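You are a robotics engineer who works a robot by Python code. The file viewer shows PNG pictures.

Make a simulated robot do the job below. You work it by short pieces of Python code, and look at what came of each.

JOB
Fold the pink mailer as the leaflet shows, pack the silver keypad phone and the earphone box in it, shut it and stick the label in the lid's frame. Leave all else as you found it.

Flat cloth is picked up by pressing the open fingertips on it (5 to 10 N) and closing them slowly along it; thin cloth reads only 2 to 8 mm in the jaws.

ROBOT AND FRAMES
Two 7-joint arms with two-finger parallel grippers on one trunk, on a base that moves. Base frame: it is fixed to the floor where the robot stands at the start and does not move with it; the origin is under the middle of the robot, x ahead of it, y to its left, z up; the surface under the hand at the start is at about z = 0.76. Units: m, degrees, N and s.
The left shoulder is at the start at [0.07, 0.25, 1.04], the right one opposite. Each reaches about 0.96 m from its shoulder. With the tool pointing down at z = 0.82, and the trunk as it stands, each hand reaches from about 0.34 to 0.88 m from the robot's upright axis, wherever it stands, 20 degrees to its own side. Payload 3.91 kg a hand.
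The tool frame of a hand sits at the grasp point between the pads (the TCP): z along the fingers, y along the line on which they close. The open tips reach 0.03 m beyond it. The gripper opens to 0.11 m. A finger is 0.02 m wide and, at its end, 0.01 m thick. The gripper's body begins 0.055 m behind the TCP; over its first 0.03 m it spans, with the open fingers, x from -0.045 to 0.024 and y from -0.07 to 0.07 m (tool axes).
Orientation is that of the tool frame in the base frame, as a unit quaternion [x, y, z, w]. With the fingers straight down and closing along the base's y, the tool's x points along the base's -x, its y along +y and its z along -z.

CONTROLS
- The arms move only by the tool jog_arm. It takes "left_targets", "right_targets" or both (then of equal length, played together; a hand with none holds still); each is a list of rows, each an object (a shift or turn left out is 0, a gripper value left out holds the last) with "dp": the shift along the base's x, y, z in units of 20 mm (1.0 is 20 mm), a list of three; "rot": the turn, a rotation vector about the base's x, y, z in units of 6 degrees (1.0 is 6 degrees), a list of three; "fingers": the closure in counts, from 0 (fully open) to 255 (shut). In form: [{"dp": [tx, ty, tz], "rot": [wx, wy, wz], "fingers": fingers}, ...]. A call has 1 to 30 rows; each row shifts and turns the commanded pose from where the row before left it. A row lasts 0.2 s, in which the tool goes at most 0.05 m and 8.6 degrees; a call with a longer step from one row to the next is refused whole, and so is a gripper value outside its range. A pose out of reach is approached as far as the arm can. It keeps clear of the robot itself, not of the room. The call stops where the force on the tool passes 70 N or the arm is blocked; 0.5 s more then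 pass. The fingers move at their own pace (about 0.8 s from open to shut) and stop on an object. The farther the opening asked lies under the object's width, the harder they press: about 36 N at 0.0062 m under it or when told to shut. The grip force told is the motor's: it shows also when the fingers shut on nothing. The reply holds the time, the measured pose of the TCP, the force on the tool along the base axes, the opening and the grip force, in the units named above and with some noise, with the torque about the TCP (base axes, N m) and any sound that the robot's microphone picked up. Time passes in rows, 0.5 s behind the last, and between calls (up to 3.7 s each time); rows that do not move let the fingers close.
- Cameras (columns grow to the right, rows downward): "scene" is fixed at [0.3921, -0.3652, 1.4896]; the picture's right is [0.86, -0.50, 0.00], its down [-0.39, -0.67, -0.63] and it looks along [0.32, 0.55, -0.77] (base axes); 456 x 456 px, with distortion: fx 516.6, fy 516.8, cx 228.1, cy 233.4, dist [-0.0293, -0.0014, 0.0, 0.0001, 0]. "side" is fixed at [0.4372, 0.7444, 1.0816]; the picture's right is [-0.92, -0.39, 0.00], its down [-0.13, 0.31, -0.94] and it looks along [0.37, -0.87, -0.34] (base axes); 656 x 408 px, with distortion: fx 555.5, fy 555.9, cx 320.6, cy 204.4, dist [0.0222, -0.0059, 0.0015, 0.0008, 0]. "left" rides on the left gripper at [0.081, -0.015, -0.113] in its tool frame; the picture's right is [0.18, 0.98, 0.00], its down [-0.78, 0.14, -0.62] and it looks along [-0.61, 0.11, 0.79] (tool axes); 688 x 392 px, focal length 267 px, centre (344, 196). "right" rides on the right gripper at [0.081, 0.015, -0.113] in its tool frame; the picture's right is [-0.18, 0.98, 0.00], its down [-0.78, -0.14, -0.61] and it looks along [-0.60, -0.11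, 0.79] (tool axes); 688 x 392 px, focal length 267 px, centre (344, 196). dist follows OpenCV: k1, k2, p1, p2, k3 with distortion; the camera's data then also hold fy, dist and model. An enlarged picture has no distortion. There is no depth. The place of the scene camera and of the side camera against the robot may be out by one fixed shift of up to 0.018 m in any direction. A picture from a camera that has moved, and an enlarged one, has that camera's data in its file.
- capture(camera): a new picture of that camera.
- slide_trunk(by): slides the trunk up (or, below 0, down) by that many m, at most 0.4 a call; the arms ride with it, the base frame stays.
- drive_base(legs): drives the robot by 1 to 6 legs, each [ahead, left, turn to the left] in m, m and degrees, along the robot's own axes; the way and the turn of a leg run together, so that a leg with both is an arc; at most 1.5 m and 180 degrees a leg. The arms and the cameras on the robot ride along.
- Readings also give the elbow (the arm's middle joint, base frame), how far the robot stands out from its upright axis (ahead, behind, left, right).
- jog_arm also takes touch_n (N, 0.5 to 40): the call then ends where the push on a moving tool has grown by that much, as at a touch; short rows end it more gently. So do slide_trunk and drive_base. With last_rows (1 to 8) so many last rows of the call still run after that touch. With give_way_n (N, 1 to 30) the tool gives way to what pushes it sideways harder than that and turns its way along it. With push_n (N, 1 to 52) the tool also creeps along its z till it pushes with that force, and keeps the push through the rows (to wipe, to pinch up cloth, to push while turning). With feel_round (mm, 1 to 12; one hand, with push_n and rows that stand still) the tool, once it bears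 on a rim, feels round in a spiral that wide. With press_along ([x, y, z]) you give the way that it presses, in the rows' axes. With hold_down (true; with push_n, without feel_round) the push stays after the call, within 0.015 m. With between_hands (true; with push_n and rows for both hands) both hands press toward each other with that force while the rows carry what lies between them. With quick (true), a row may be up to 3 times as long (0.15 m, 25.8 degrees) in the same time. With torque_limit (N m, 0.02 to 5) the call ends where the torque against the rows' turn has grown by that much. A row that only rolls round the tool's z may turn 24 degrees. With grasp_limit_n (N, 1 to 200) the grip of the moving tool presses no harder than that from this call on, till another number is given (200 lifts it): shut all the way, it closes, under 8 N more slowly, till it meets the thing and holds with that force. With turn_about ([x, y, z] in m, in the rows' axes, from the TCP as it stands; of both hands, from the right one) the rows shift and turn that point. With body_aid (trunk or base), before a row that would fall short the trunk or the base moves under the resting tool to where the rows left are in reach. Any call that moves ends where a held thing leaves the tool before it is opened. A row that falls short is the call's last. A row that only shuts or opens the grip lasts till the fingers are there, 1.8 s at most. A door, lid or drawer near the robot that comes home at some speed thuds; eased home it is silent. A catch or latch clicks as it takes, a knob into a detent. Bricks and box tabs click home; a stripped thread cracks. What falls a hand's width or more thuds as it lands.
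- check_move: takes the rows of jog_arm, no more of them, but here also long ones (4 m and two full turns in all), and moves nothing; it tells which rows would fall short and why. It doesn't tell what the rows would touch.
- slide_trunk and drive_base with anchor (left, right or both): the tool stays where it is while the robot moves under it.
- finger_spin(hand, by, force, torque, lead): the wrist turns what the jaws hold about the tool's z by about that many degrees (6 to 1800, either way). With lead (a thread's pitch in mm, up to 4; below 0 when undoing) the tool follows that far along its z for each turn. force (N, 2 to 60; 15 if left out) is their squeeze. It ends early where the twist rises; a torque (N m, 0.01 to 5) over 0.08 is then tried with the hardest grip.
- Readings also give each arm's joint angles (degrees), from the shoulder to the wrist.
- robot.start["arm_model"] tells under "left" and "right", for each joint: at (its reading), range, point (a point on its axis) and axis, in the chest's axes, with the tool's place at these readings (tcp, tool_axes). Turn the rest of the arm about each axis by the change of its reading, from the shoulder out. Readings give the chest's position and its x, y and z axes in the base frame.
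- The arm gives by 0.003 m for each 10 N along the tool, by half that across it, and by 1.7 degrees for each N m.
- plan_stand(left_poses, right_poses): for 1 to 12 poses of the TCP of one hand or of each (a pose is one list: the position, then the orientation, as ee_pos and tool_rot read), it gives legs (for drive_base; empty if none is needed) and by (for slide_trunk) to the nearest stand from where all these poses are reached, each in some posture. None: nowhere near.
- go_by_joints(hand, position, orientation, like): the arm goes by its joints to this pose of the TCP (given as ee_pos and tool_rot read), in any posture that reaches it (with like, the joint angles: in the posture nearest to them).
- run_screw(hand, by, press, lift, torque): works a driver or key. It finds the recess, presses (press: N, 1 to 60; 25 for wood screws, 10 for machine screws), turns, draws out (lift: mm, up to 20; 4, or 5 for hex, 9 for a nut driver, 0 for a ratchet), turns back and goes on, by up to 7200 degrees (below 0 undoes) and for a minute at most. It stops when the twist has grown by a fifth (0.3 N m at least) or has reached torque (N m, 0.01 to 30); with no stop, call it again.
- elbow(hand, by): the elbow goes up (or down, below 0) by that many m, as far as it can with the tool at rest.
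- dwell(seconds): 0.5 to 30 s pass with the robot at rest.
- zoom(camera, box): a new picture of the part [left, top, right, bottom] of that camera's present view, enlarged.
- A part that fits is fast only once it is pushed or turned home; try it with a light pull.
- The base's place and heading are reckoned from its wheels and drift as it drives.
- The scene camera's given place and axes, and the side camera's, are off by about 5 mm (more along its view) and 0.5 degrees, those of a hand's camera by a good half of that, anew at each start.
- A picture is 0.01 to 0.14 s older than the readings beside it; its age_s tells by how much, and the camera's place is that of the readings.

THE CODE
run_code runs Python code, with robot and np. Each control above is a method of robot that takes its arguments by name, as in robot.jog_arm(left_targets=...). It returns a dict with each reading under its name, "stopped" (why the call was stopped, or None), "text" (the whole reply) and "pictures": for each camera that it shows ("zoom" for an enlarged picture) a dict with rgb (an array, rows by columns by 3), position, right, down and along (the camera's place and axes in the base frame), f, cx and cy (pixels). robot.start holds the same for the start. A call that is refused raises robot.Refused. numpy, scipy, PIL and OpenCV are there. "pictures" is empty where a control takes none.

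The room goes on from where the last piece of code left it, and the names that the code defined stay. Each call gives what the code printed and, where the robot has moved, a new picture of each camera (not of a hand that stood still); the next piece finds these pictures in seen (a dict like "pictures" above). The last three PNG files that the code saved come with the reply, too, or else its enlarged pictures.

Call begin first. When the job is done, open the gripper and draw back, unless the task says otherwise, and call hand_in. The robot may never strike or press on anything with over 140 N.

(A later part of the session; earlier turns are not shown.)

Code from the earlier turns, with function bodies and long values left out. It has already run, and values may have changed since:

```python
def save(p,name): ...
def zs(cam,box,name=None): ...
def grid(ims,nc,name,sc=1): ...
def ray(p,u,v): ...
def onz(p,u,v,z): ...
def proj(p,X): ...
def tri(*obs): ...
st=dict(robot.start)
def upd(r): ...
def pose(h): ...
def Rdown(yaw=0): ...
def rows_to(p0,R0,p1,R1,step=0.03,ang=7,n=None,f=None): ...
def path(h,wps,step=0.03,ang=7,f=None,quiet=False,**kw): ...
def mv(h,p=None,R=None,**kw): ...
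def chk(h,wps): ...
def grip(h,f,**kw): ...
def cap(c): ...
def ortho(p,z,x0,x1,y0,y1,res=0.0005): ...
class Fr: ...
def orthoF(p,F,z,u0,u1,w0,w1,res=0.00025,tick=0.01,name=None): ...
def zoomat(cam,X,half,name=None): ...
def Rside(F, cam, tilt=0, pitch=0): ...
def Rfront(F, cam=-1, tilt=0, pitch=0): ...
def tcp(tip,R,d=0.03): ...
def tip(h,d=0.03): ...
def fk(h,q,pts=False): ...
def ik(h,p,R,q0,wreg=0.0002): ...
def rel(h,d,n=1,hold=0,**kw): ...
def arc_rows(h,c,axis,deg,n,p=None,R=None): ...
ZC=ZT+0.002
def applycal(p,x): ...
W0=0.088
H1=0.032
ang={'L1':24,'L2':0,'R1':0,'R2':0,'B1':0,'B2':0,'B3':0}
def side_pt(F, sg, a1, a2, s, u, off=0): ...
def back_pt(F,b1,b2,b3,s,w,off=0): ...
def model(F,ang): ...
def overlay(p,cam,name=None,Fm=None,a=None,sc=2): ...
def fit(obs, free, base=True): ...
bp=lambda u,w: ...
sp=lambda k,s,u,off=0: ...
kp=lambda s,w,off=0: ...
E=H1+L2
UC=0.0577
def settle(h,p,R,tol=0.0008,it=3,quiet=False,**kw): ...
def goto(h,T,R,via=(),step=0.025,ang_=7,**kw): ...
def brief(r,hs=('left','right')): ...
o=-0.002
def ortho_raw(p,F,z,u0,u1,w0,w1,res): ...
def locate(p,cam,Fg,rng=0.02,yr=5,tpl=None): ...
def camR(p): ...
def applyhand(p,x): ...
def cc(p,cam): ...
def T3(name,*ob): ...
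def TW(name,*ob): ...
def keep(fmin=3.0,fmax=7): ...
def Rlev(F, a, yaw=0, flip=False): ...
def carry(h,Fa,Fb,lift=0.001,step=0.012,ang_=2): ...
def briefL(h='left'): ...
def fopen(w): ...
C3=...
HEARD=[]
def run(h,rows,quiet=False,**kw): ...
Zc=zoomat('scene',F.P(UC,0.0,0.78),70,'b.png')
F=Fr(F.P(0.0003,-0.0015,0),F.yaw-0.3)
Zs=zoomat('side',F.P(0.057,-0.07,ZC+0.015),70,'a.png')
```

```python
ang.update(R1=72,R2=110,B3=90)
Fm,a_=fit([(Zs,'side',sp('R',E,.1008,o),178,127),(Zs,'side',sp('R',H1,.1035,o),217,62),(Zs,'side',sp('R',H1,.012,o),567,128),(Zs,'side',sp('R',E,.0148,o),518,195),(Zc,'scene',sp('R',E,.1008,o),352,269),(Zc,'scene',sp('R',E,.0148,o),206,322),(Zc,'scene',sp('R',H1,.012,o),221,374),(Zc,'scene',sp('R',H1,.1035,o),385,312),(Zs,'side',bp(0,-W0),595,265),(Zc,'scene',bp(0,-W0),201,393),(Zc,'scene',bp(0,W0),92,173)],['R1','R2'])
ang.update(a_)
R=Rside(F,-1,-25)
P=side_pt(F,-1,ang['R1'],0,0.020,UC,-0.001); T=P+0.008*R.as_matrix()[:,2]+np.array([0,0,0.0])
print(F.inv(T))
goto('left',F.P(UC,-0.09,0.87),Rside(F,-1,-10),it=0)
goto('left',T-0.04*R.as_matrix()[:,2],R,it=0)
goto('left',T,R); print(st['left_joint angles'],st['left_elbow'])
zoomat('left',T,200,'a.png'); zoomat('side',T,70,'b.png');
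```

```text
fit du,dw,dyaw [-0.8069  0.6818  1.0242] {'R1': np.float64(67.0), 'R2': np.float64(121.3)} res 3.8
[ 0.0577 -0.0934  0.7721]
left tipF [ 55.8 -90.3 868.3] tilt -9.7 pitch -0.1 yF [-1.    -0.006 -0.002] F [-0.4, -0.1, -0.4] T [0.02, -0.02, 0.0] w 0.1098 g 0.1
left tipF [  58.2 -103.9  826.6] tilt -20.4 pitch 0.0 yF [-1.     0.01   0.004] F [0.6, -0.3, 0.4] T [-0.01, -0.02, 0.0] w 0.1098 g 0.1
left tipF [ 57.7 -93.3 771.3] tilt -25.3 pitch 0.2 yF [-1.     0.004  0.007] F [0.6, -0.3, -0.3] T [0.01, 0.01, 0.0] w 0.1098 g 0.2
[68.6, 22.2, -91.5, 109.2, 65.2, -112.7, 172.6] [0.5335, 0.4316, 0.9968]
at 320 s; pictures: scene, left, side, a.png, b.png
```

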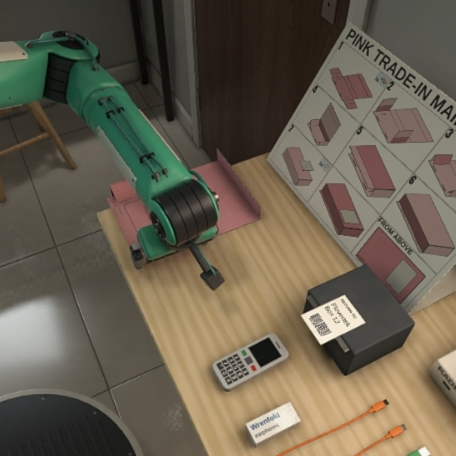

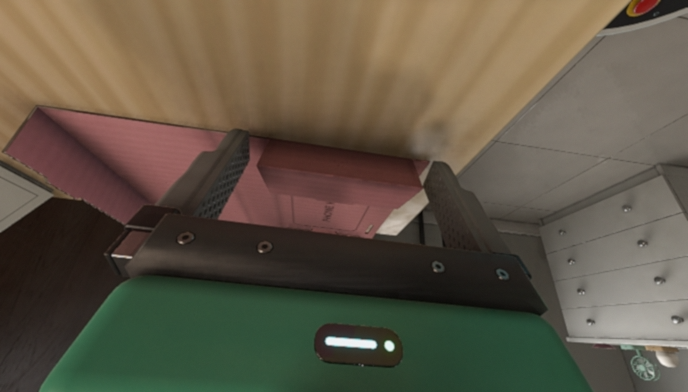

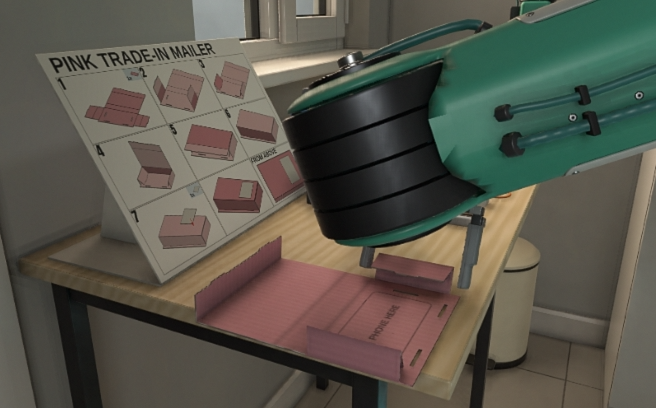

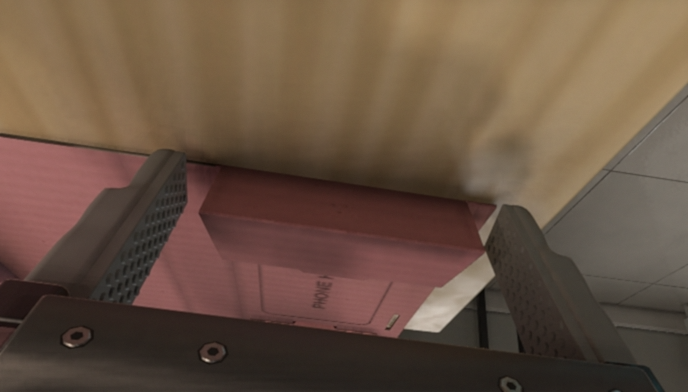

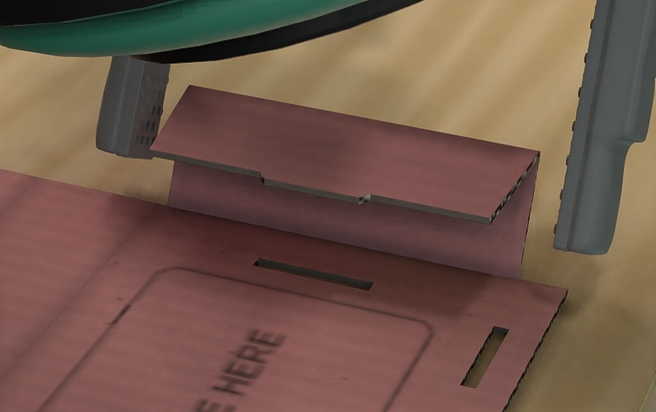

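```python
grip('left',255,grasp_limit_n=18); run('left',[{},{}],quiet=True)
assert 0.085<st['left_width']<0.1
C1=F.P(UC,-W0,ZC)
run('left',arc_rows('left',C1,-F.U,49,16)+[{},{},{}])
r=upd(robot.dwell(seconds=3))
a=zoomat('scene',C1,50); al=zoomat('left',C1,160)
run('left',arc_rows('left',C1,-F.U,-25,8)+[{}])
grip('left',0)
goto('left',F.P(UC,-0.07,0.86),Rside(F,-1,10),it=0)
goto('left',F.P(UC-0.02,0.10,0.95),Rside(F,-1,25),it=0)
grid([a['rgb'],al['rgb']],2,'c.png')
Zc=zoomat('scene',F.P(UC,0.0,0.78),70,'b.png'); F=locate(Zc,'scene',F); F=Fr(F.P(0.0003,-0.001,0),F.yaw)
Zs=zoomat('side',F.P(0.057,-0.07,ZC+0.015),70,'a.png')
```

```text
left tipF [ 57.6 -93.8 771.6] tilt -25.1 pitch 0.4 yF [-1.     0.002  0.009] F [0.4, -0.3, -0.9] T [0.0, -0.01, 0.03] w 0.0916 g 17.3
left tipF [ 59.4 -83.7 772.3] tilt 24.0 pitch 0.3 yF [-1.     0.008  0.002] F [0.7, -0.3, -0.5] T [0.03, -0.02, 0.02] w 0.0915 g 16.8
left tipF [ 57.6 -88.4 772.4] tilt -1.2 pitch -0.0 yF [-1.     0.004 -0.001] F [0.0, 0.7, 2.4] T [0.02, -0.06, 0.01] w 0.0915 g 16.6
left tipF [ 58.5 -88.8 772.4] tilt -0.8 pitch 0.2 yF [-1.     0.007  0.003] F [0.1, 1.0, 0.0] T [-0.02, 0.0, -0.01] w 0.1099 g 0.1
left tipF [ 58.3 -69.  859.3] tilt 9.9 pitch -0.1 yF [-1.    -0.003 -0.001] F [0.0, 1.0, 0.1] T [-0.01, 0.0, 0.01] w 0.1099 g 0.0
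left tipF [ 36.7 100.2 949.9] tilt 25.0 pitch 0.2 yF [-1.     0.001  0.003] F [0.0, 0.0, -0.3] T [0.0, -0.01, 0.02] w 0.1099 g 0.2
locate scene score 0.82 d [1.6 3.2] yaw -4.2
at 335 s; pictures: scene, left, side, c.png, b.png, a.png
```

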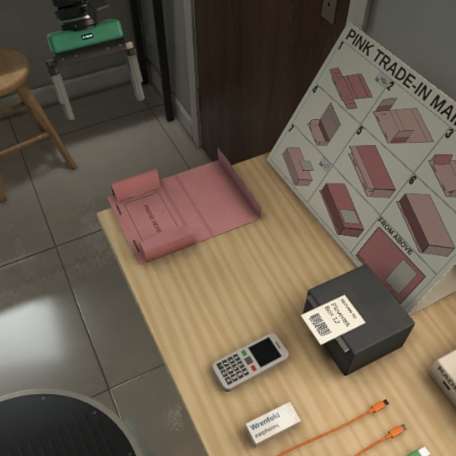

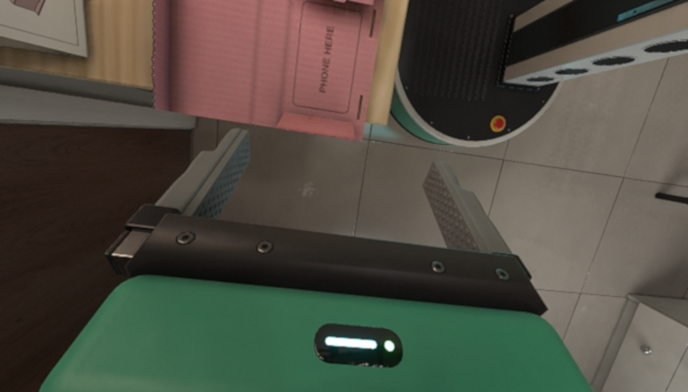

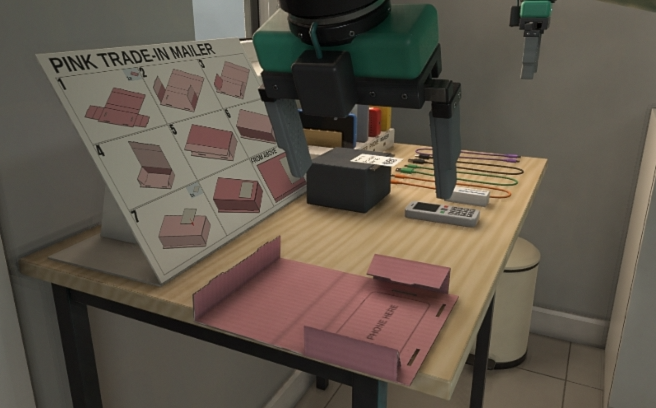

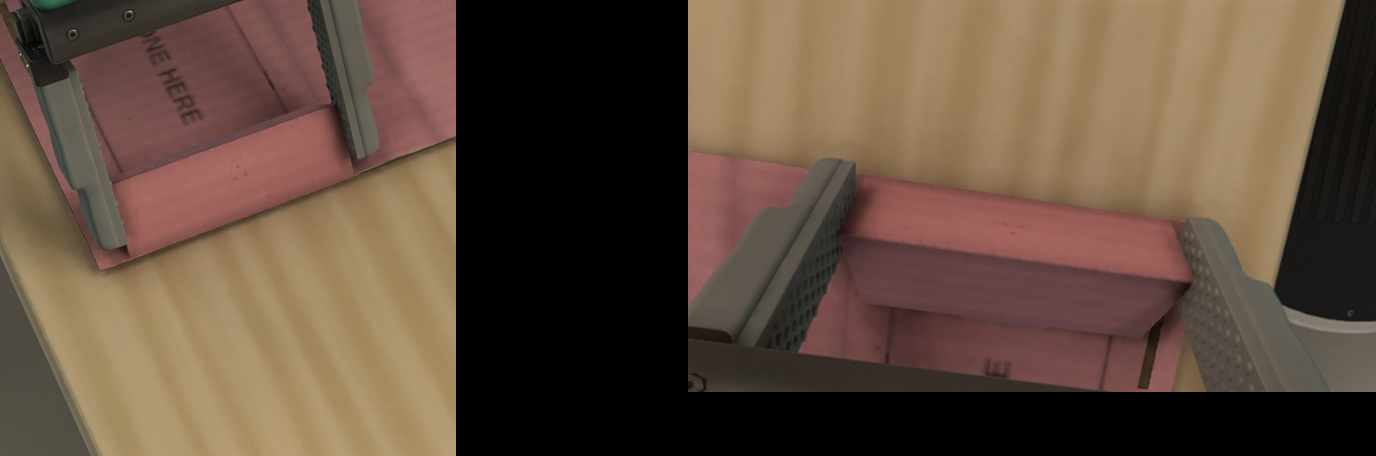

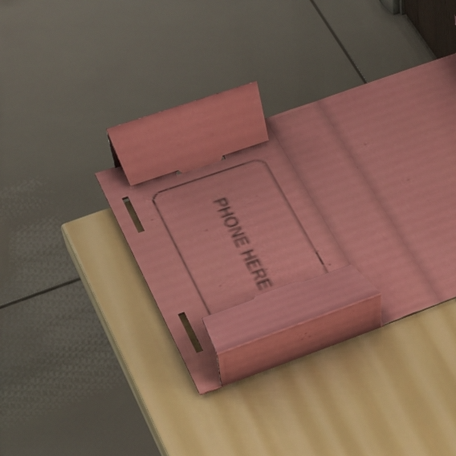

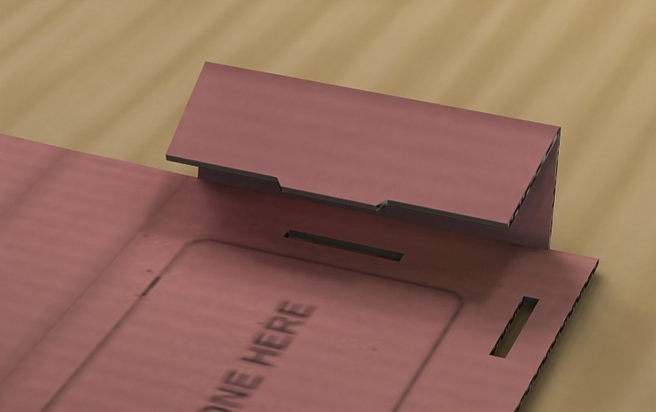

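```python
ang.update(R1=82,R2=118)
Fm,a_=fit([(Zs,'side',sp('R',E,.1008,o),166,155),(Zs,'side',sp('R',H1,.1035,o),205,62),(Zs,'side',sp('R',H1,.012,o),560,126),(Zs,'side',sp('R',E,.0148,o),509,225),(Zc,'scene',sp('R',E,.0148,o),204,318),(Zc,'scene',sp('R',H1,.012,o),218,353),(Zc,'scene',sp('R',H1,.1035,o),379,292),(Zs,'side',bp(0,-W0),598,258),(Zc,'scene',bp(0,-W0),203,393),(Zc,'scene',bp(0,W0),95,172)],['R1','R2'])
ang.update(a_)
R=Rside(F,-1,-3); P=side_pt(F,-1,ang['R1'],ang['R2'],H1+0.0195,UC,-0.001); T=P+0.0035*R.as_matrix()[:,2]
goto('left',T-0.05*R.as_matrix()[:,2],R,it=0)
goto('left',T,R); print(st['left_joint angles'],st['left_elbow'])
grip('left',255,grasp_limit_n=24); run('left',[{},{},{}])
assert 0.08<st['left_width']<0.1
C2=side_pt(F,-1,ang['R1'],0,0.031,UC); C1=F.P(UC,-W0,ZC)
keep(3,7)
run('left',arc_rows('left',C2,-F.U,146-ang['R2'],12)+[{},{},{}]); keep(3,7)
cl=zoomat('left',C1,130,'b.png'); c=zoomat('side',F.P(UC,-0.075,0.772),55,'a.png'); cs=zoomat('scene',C1,45,'c.png')
```

```text
fit du,dw,dyaw [-0.9546 -1.1615  0.9016] {'R1': np.float64(87.6), 'R2': np.float64(113.0)} res 4.9
left tipF [ 58.9 -73.1 833.4] tilt -3.4 pitch -0.2 yF [-1.    -0.001 -0.004] F [-0.4, 0.0, -0.1] T [0.0, 0.0, 0.01] w 0.1099 g 0.0
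left tipF [ 57.4 -71.3 782.8] tilt -2.4 pitch 0.0 yF [-1.    -0.001  0.   ] F [-0.2, -1.2, -1.4] T [0.01, 0.04, -0.02] w 0.1099 g 0.1
[63.6, 37.9, -80.3, 117.8, 67.6, -95.5, 163.3] [0.4744, 0.531, 0.9902]
left tipF [ 56.5 -71.3 783.2] tilt -2.5 pitch 0.0 yF [-1.     0.002  0.   ] F [-0.6, -0.4, 0.7] T [-0.06, -0.04, -0.01] w 0.0888 g 21.4
left tipF [ 56.5 -71.1 783.2] tilt -2.5 pitch 0.0 yF [-1.     0.002  0.   ] F [0.1, -0.7, 2.1] T [-0.06, -0.1, -0.02] w 0.0888 g 21.3
left tipF [ 56.5 -71.  783.2] tilt -2.5 pitch 0.0 yF [-1.     0.002  0.   ] F [-0.1, -0.1, 1.4] T [-0.06, -0.09, 0.0] w 0.0888 g 21.3
left tipF [ 56.5 -71.2 782.8] tilt -2.4 pitch -0.2 yF [-1.    -0.001 -0.003] F [-1.8, 0.2, 4.0] T [-0.07, -0.11, -0.02] w 0.0888 g 21.7
left tipF [ 58.2 -79.5 772.7] tilt 30.3 pitch 0.0 yF [-1.    -0.001  0.001] F [-1.1, -1.1, -0.3] T [0.02, 0.0, -0.03] w 0.0888 g 21.3
left tipF [ 57.2 -79.4 772.2] tilt 30.3 pitch 0.0 yF [-1.    -0.001  0.001] F [-0.8, -0.1, 0.1] T [-0.01, -0.03, -0.05] w 0.0888 g 21.3
left tipF [ 57.2 -79.4 771.8] tilt 30.3 pitch -0.1 yF [-1.    -0.001 -0.002] F [-0.4, -0.6, 0.9] T [-0.01, 0.0, 0.0] w 0.0888 g 21.6
left tipF [ 56.6 -78.5 771.8] tilt 30.4 pitch -0.2 yF [-1.    -0.002 -0.003] F [-1.2, 0.9, 2.3] T [-0.04, -0.08, 0.02] w 0.0888 g 21.1
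left tipF [ 56.5 -78.5 771.7] tilt 30.5 pitch -0.3 yF [-1.    -0.001 -0.005] F [-0.8, -0.3, 4.6] T [-0.09, -0.14, -0.04] w 0.0888 g 21.5
at 351 s; pictures: scene, left, side, b.png, a.png, c.png
```

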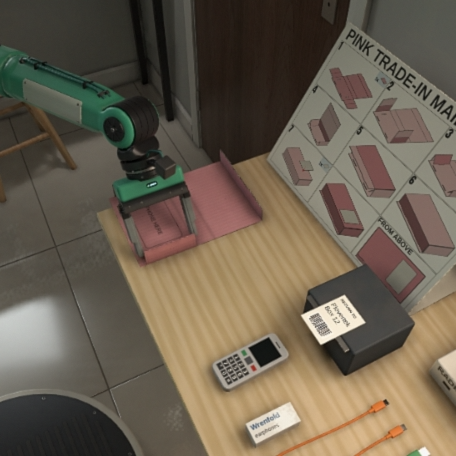

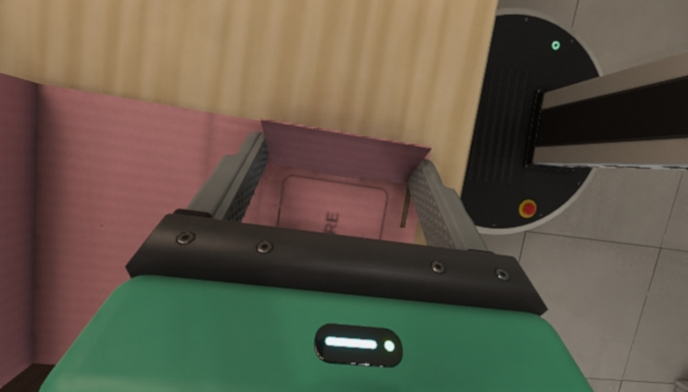

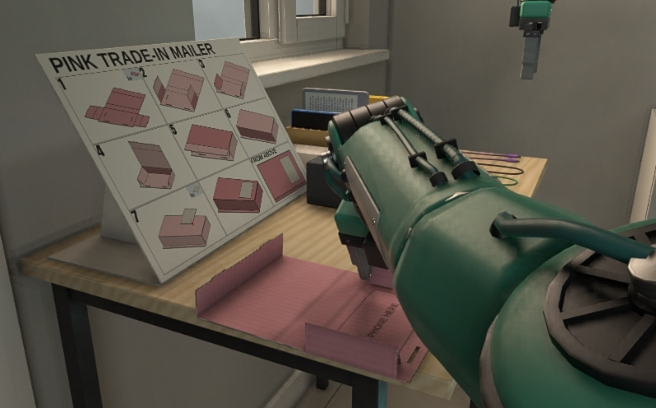

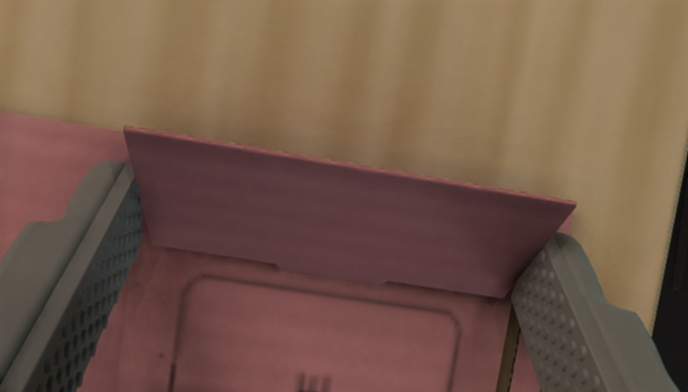

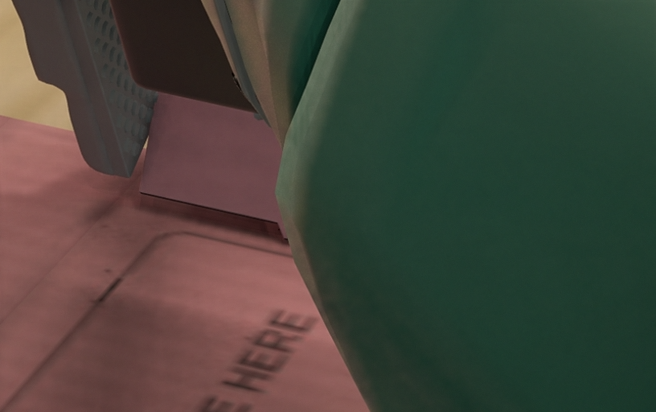

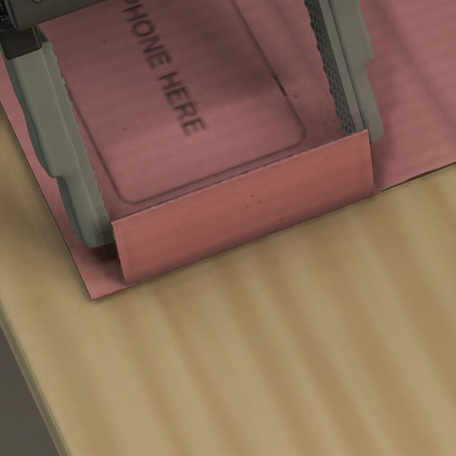

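```python
x1=T3('c2 back',(cl,'left',124,127),(cs,'scene',368,129)); x2=T3('c2 front',(cl,'left',576,203),(cs,'scene',112,221))
print('FR',(F.inv(onz(cc(cs,'scene'),92,297,ZC))*1000).round(1))
C2=(x1+x2)/2-[0,0,0.002]
run('left',arc_rows('left',C2,-F.U,-3,3)+[{},{},{}]); keep(4,8)
rel('left',-0.006*F.W,n=6,hold=3); keep(4,8)
cl=zoomat('left',C1,130,'b.png'); cs=zoomat('scene',C1,45,'c.png')
```

```text
c2 back [101.7 -94.2  37.3] [0.0001, 0.0001]
c2 front [ 12.1 -93.   36.3] [0.0011, 0.0011]
FR [ -0.6 -91.5 761.3]
left tipF [ 57.2 -78.5 773.7] tilt 27.6 pitch -0.4 yF [-1.    -0.001 -0.008] F [-0.5, 0.6, 4.5] T [-0.1, -0.16, 0.0] w 0.0888 g 20.9
left tipF [ 56.5 -84.7 772. ] tilt 27.5 pitch -0.5 yF [-1.    -0.001 -0.009] F [1.2, -0.6, 3.1] T [-0.1, -0.25, 0.03] w 0.0888 g 20.9
left tipF [ 56.4 -84.7 771.7] tilt 27.6 pitch -0.7 yF [-1.    -0.004 -0.013] F [1.2, -0.3, 5.1] T [-0.16, -0.3, -0.02] w 0.0888 g 21.7
at 355 s; pictures: scene, left, side, b.png, c.png
```

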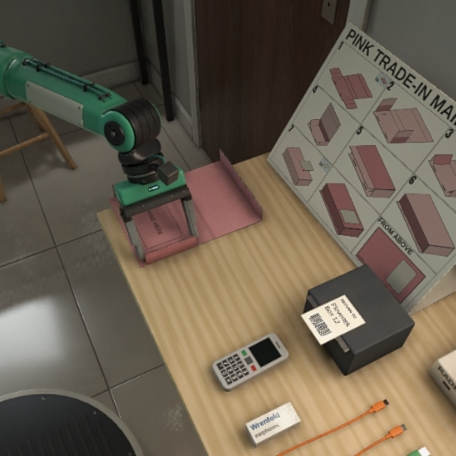

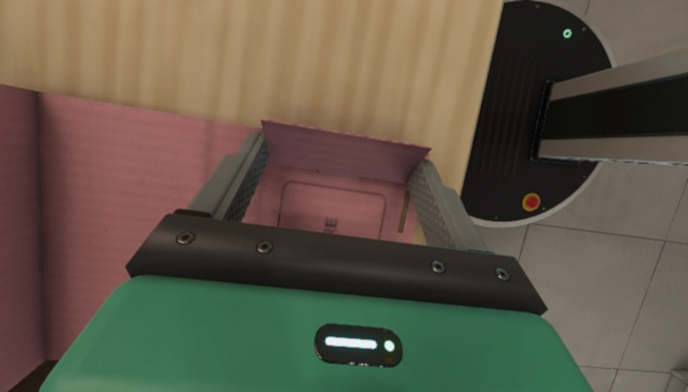

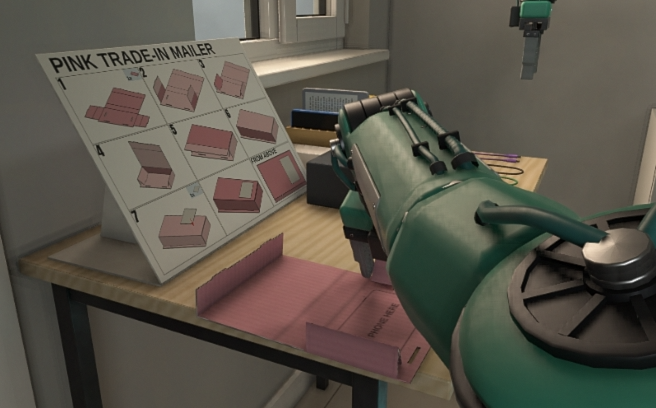

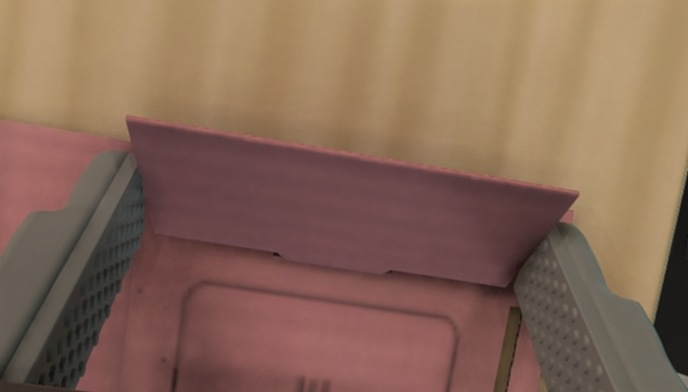

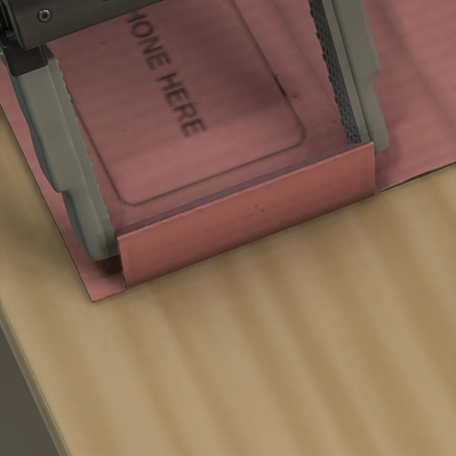

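```python
C2=C2-0.006*F.W; C1=F.P(UC,-0.0915,ZC)
ims=[]
r=run('left',arc_rows('left',C2,-F.U,4,4)+[{},{},{}]); ims.append(zoomat('left',C1,110)['rgb'])
for i in range(3):
    if 'click' in r['text']: break
    r=run('left',arc_rows('left',(C1+C2)/2,-F.U,2.5,3)+[{},{},{}]); ims.append(zoomat('left',C1,110)['rgb'])
grid(ims,2,'a.png')
```

```text
left tipF [ 57.2 -87.8 770.3] tilt 31.7 pitch -0.7 yF [-1.    -0.004 -0.011] F [-1.9, 0.6, 6.6] T [-0.16, -0.23, -0.02] w 0.0888 g 21.3
left tipF [ 56.6 -85.6 770.7] tilt 34.4 pitch -0.7 yF [-1.    -0.003 -0.013] F [-0.1, 0.6, 5.3] T [-0.13, -0.24, 0.01] w 0.0888 g 21.2
  SOUND at 359.3 ['heard: click']
left tipF [ 56.8 -87.4 770.8] tilt 37.0 pitch -0.7 yF [-1.    -0.003 -0.013] F [-0.8, 0.1, 6.5] T [-0.15, -0.23, -0.03] w 0.0888 g 21.4
  >> ['heard: click']
at 359 s; pictures: scene, left, side, a.png
```

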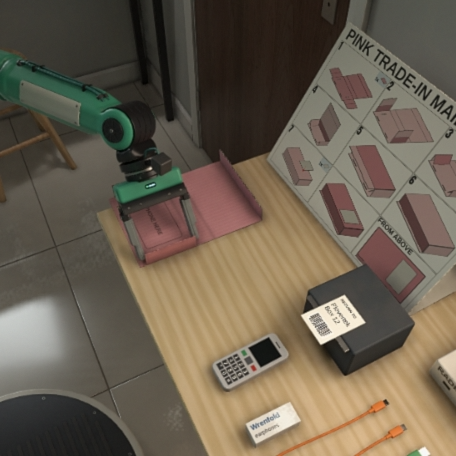

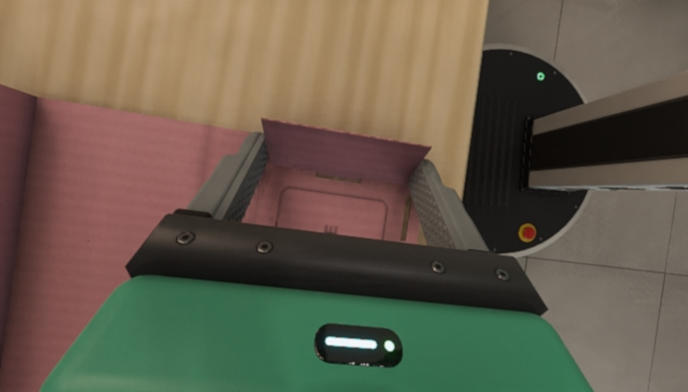

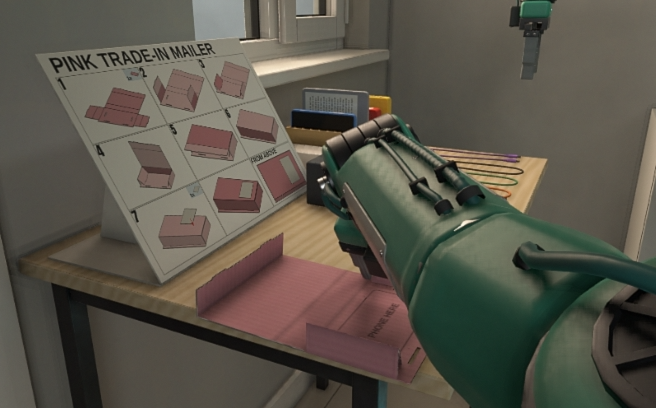

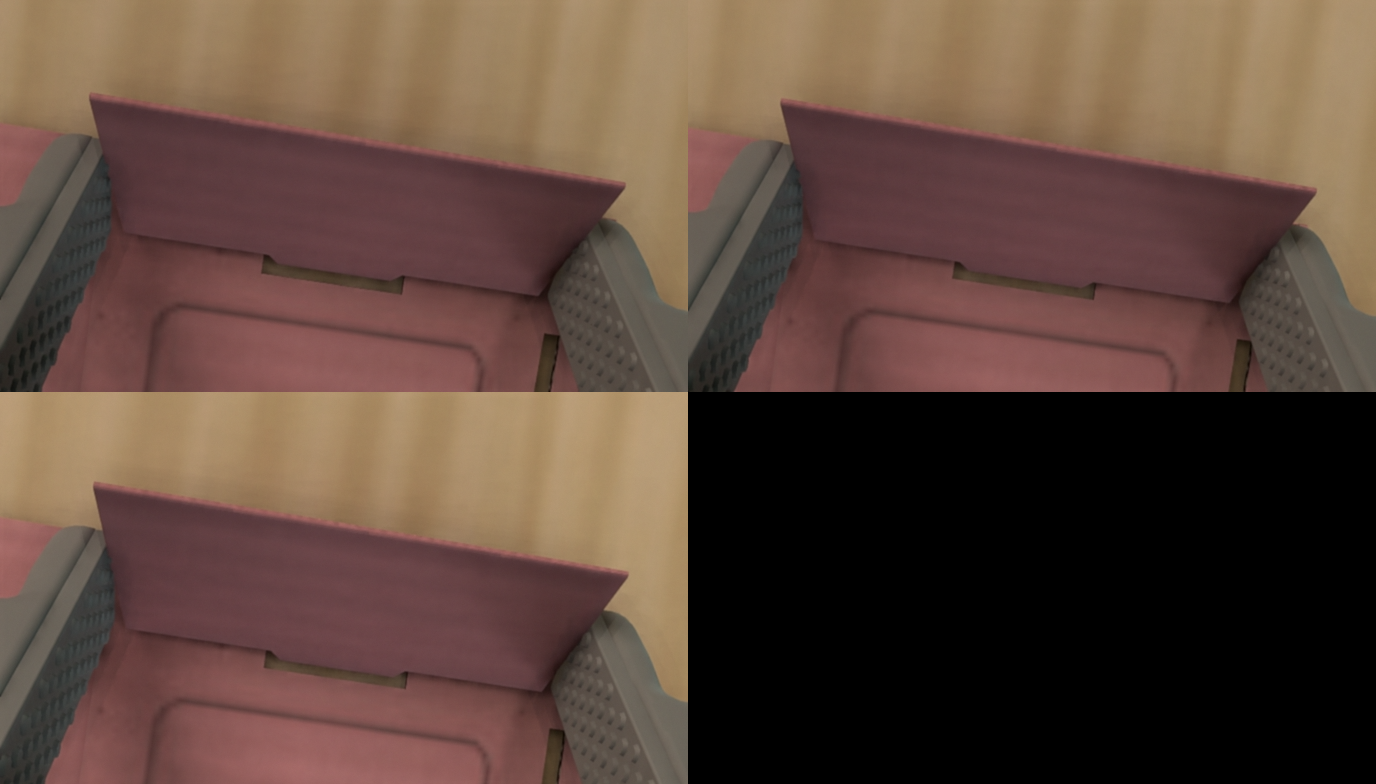

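```python
ims=[]
for i in range(2):
    r=run('left',arc_rows('left',C1,-F.U,2.5,3)+[{},{},{}]); ims.append(zoomat('left',C1,110)['rgb'])
r=upd(robot.dwell(seconds=8)); brief(r,('left',))
grip('left',0); run('left',[{},{}],quiet=True)
ims.append(zoomat('left',C1,110)['rgb'])
r=upd(robot.dwell(seconds=10)); brief(r,('left',))
ims.append(zoomat('left',C1,110)['rgb'])
grid(ims,2,'a.png')
```

```text
left tipF [ 56.6 -86.3 770. ] tilt 39.0 pitch -0.3 yF [-1.     0.002 -0.009] F [-1.4, -2.4, 6.5] T [-0.16, -0.25, -0.06] w 0.0888 g 21.5
left tipF [ 57.3 -85.7 771.4] tilt 41.5 pitch -0.1 yF [-1.     0.004 -0.007] F [-1.2, -1.0, 4.4] T [-0.14, -0.17, -0.07] w 0.0888 g 21.3
left tipF [ 57.7 -85.4 771.3] tilt 41.5 pitch -0.3 yF [-1.     0.001 -0.008] F [0.6, 0.9, 3.3] T [-0.1, -0.19, -0.03] w 0.0887 g 20.9
left tipF [ 57.4 -85.3 769.8] tilt 41.5 pitch -0.2 yF [-1.     0.003 -0.006] F [-0.8, 0.4, 0.3] T [-0.03, 0.02, 0.0] w 0.1096 g 0.1
left tipF [ 57.4 -85.3 769.9] tilt 41.5 pitch -0.2 yF [-1.     0.003 -0.006] F [0.6, -0.1, -0.6] T [0.0, 0.01, 0.01] w 0.1096 g 0.0
at 381 s; pictures: scene, left, side, a.png
```

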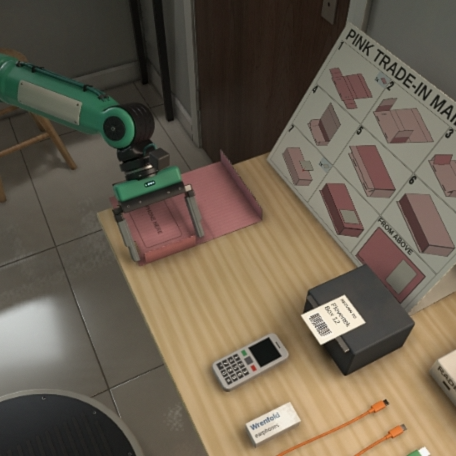

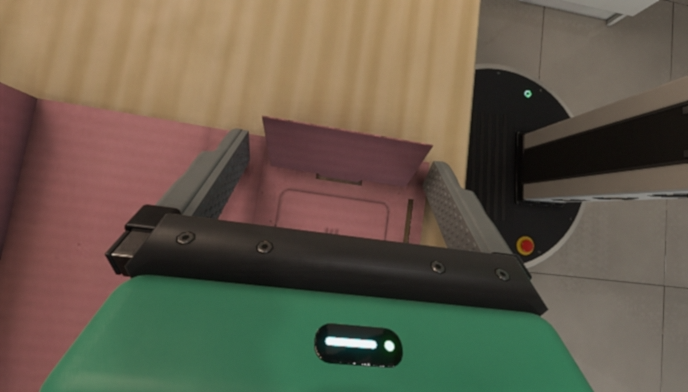

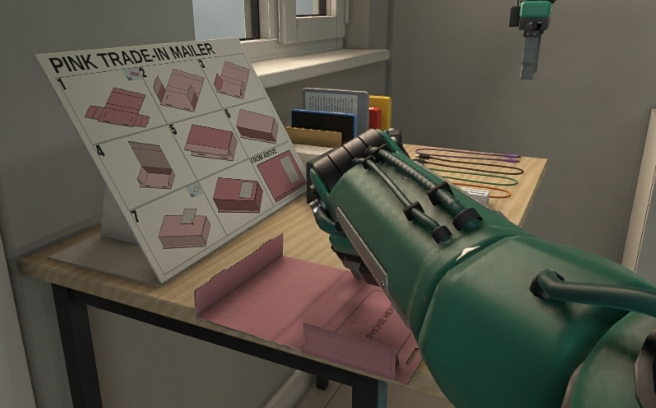

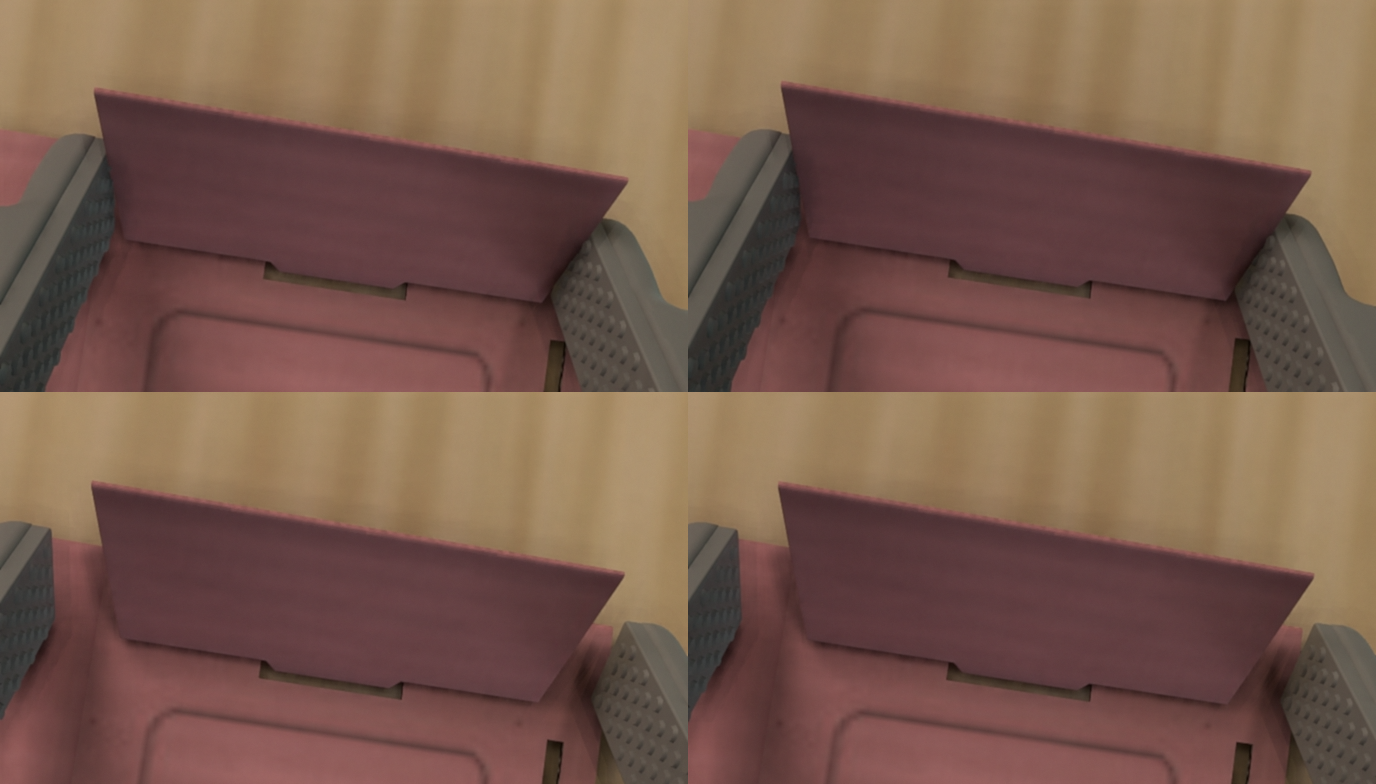

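```python
goto('left',F.P(UC,-0.04,0.85),Rside(F,-1,30),it=0)
goto('left',F.P(UC,0.065,0.87),Rside(F,-1,0),it=0)
goto('left',F.P(UC,0.075,0.835),Rside(F,-1,-12),it=0)
Zc=zoomat('scene',F.P(UC,0.0,0.78),70); F=locate(Zc,'scene',F); F=Fr(F.P(0.0003,-0.001,0),F.yaw)
def watch():
    return [zoomat('left',F.P(UC,0.068,ZC+0.005),70)['rgb'], zoomat('side',F.P(0.012,0.078,ZC+0.012),55)['rgb'], zoomat('scene',F.P(UC,-0.08,ZC+0.01),38)['rgb']]
W1=watch()
for i in range(4):
    r=upd(robot.dwell(seconds=30)); print([l for l in r['text'].split('\n') if 'heard' in l])
W2=watch()
grid(W1+W2,3,'a.png',sc=0.8)
```

```text
left tipF [ 56.4 -41.4 848.5] tilt 29.9 pitch 0.0 yF [-1.    -0.005  0.004] F [0.1, 0.1, -0.7] T [0.01, 0.01, 0.06] w 0.1096 g 0.2
left tipF [ 58.9  66.3 870.5] tilt 0.1 pitch 0.1 yF [-1.     0.002  0.001] F [-0.1, -0.3, 0.7] T [0.0, -0.02, -0.01] w 0.1096 g 0.1
left tipF [ 55.8  73.1 834.7] tilt -12.0 pitch -0.0 yF [-1.    -0.001 -0.001] F [-0.4, -0.7, -0.5] T [0.02, 0.03, 0.03] w 0.1096 g 0.1
locate scene score 0.91 d [ 0.8 -1.2] yaw -5.2
[]
[]
[]
[]
at 505 s; pictures: scene, left, side, a.png
```

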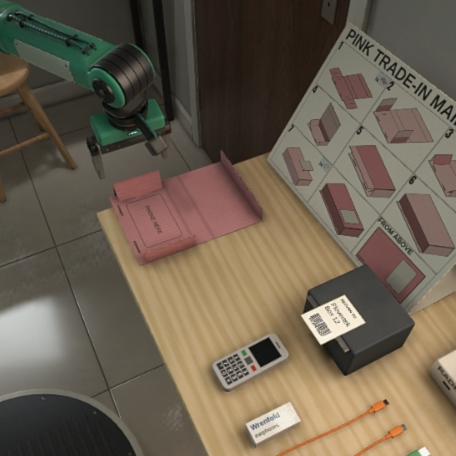

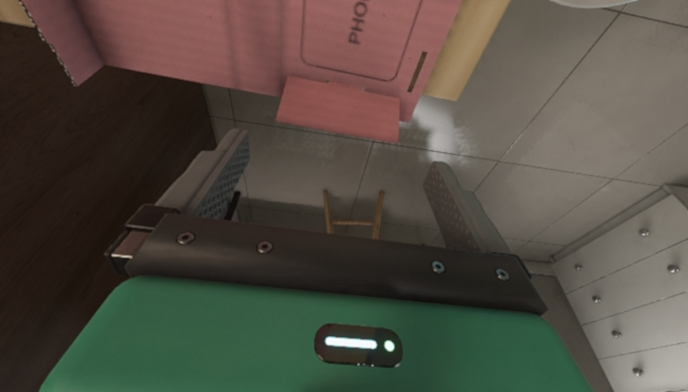

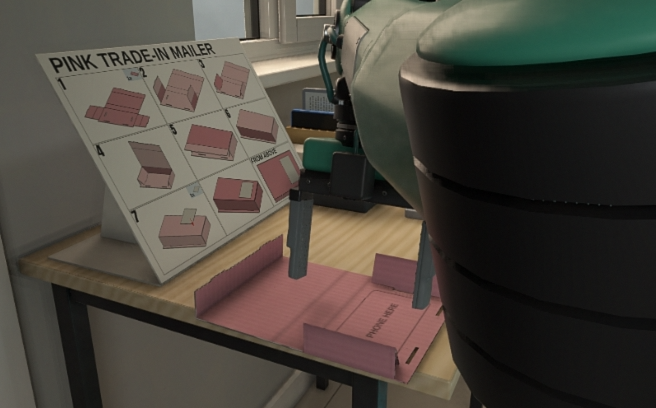

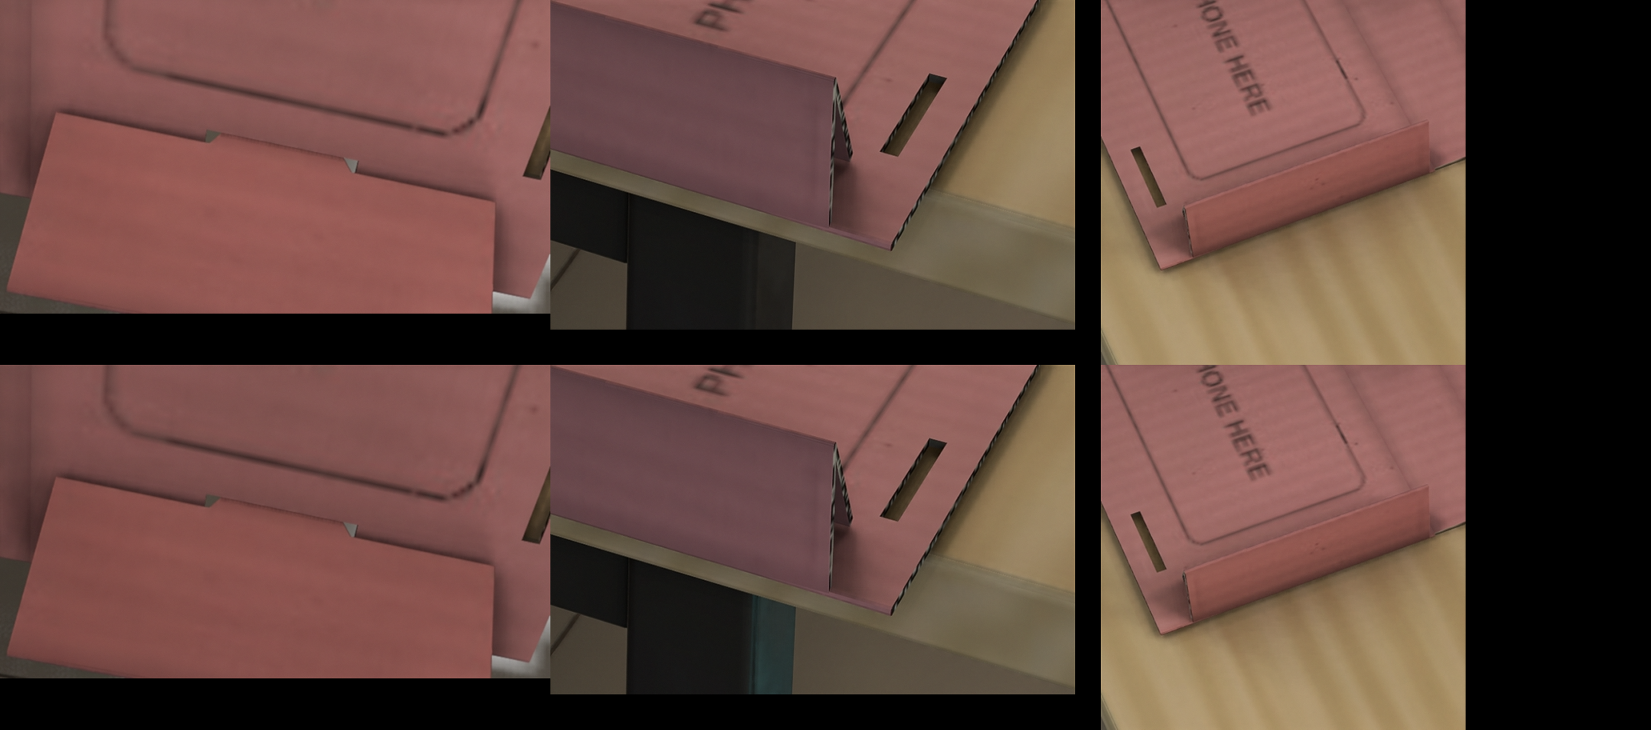

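```python
goto('left',F.P(UC,0.05,0.87),Rside(F,-1,0),it=0)
goto('left',F.P(UC,0.05,0.88),Rfront(F),it=0)
goto('left',F.P(UC,0.05,0.86),Rside(F,1,-15),it=0)
Hh=zoomat('left',F.P(UC,0.03,ZC),190); Fh=locate(Hh,'left',F,tpl='scene')
R=Rside(F,1,-37); T=F.P(UC,0.0775,ZC+0.0105)
print(ik('left',tcp(T,R),R,np.array(st['left_joint angles'])))
chk('left',[(tcp(T-0.04*R.as_matrix()[:,2],R),R),(tcp(T,R),R),(tcp(T,Rside(F,1,-43)),Rside(F,1,-43))])
```

```text
left tipF [ 57.9  51.  870.7] tilt -0.2 pitch -0.1 yF [-1.    -0.002 -0.001] F [0.1, 0.6, -0.3] T [-0.01, -0.01, -0.01] w 0.1096 g 0.0
left tipF [ 59.2  48.7 879.9] tilt 0.0 pitch 0.0 yF [0.003 1.    0.   ] F [0.5, -0.2, -0.2] T [-0.01, -0.03, -0.01] w 0.1096 g 0.1
left tipF [ 55.2  50.2 858.1] tilt -15.2 pitch -0.0 yF [1.    0.001 0.001] F [0.2, 0.5, -0.1] T [-0.02, 0.0, 0.03] w 0.1096 g 0.0
locate left score 0.76 d [-0.4 -2.4] yaw -5.6
(array([  72.1509,   40.1181,  -98.7418,  114.2294,   57.452 , -112.9089,  -18.742 ]), np.float64(5.8368067825459165e-05))
every row is in reach
at 512 s; pictures: scene, left, side, 633_zoom.png
```

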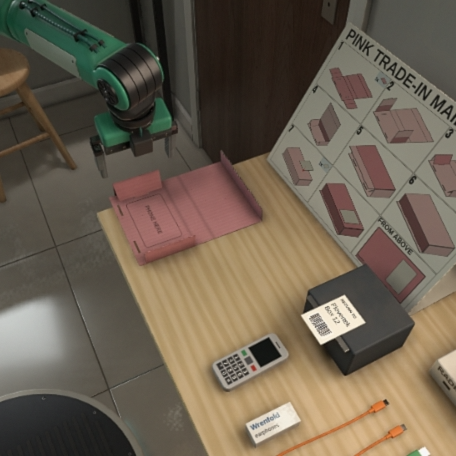

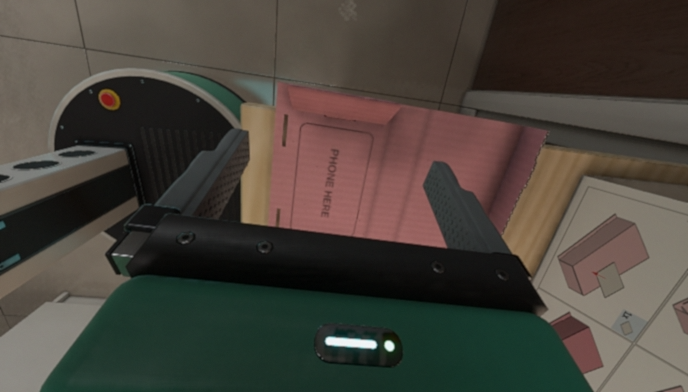

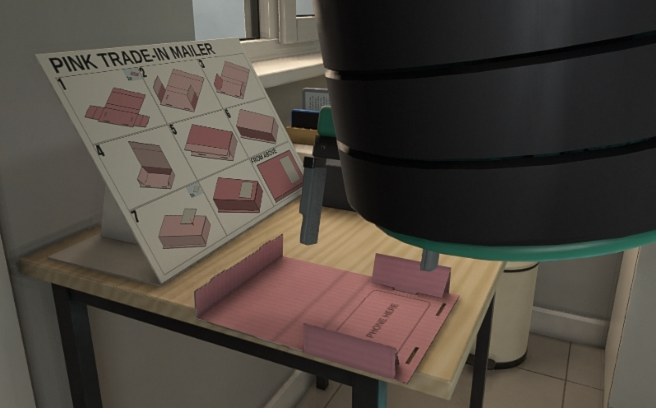

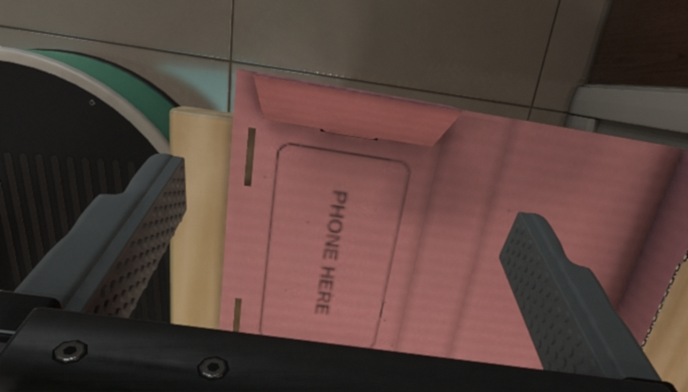

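```python
F=Fr(F.P(-0.0002,-0.0015,0),-5.4)
R=Rside(F,1,-36); T=F.P(UC,0.0765,ZC+0.0115)
goto('left',T-0.04*R.as_matrix()[:,2],R,it=0)
goto('left',T,R)
C1=F.P(UC,W0,ZC)
ims=[zoomat('left',C1,120)['rgb']]
grip('left',255,grasp_limit_n=22); run('left',[{},{},{}])
ims.append(zoomat('left',C1,120)['rgb'])
for i in range(2):
    r=run('left',arc_rows('left',C1,F.U,3,3)+[{},{},{}]); ims.append(zoomat('left',C1,120)['rgb'])
grid(ims,2,'a.png'); zoomat('side',F.P(0.03,0.078,ZC+0.012),70,'b.png');
```

```text
left tipF [ 58.   54.7 807.1] tilt -36.0 pitch -0.3 yF [ 1.    -0.001  0.005] F [-0.3, 0.5, 0.7] T [0.01, -0.01, -0.01] w 0.1096 g 0.2
left tipF [ 57.5  76.5 772.6] tilt -35.7 pitch 0.0 yF [1.    0.003 0.002] F [-0.2, 0.7, -0.7] T [0.02, 0.04, 0.01] w 0.1096 g 0.0
left tipF [ 58.1  76.5 772.8] tilt -36.0 pitch -0.1 yF [ 1.    -0.     0.002] F [-1.5, -0.3, 2.1] T [0.01, -0.06, -0.01] w 0.0892 g 20.6
left tipF [ 57.5  77.2 774.1] tilt -36.1 pitch -0.0 yF [1.    0.    0.001] F [-1.6, -1.1, 1.7] T [0.01, -0.05, -0.03] w 0.0892 g 20.6
left tipF [ 58.2  76.2 771.7] tilt -38.7 pitch 0.2 yF [ 1.     0.003 -0.002] F [0.3, 0.4, 0.3] T [0.02, -0.05, 0.02] w 0.0892 g 20.3
left tipF [ 57.4  76.8 772.3] tilt -41.9 pitch 0.3 yF [ 1.     0.007 -0.002] F [0.2, -0.2, 1.6] T [0.03, -0.06, -0.01] w 0.0892 g 21.0
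at 519 s; pictures: scene, left, side, a.png, b.png
```

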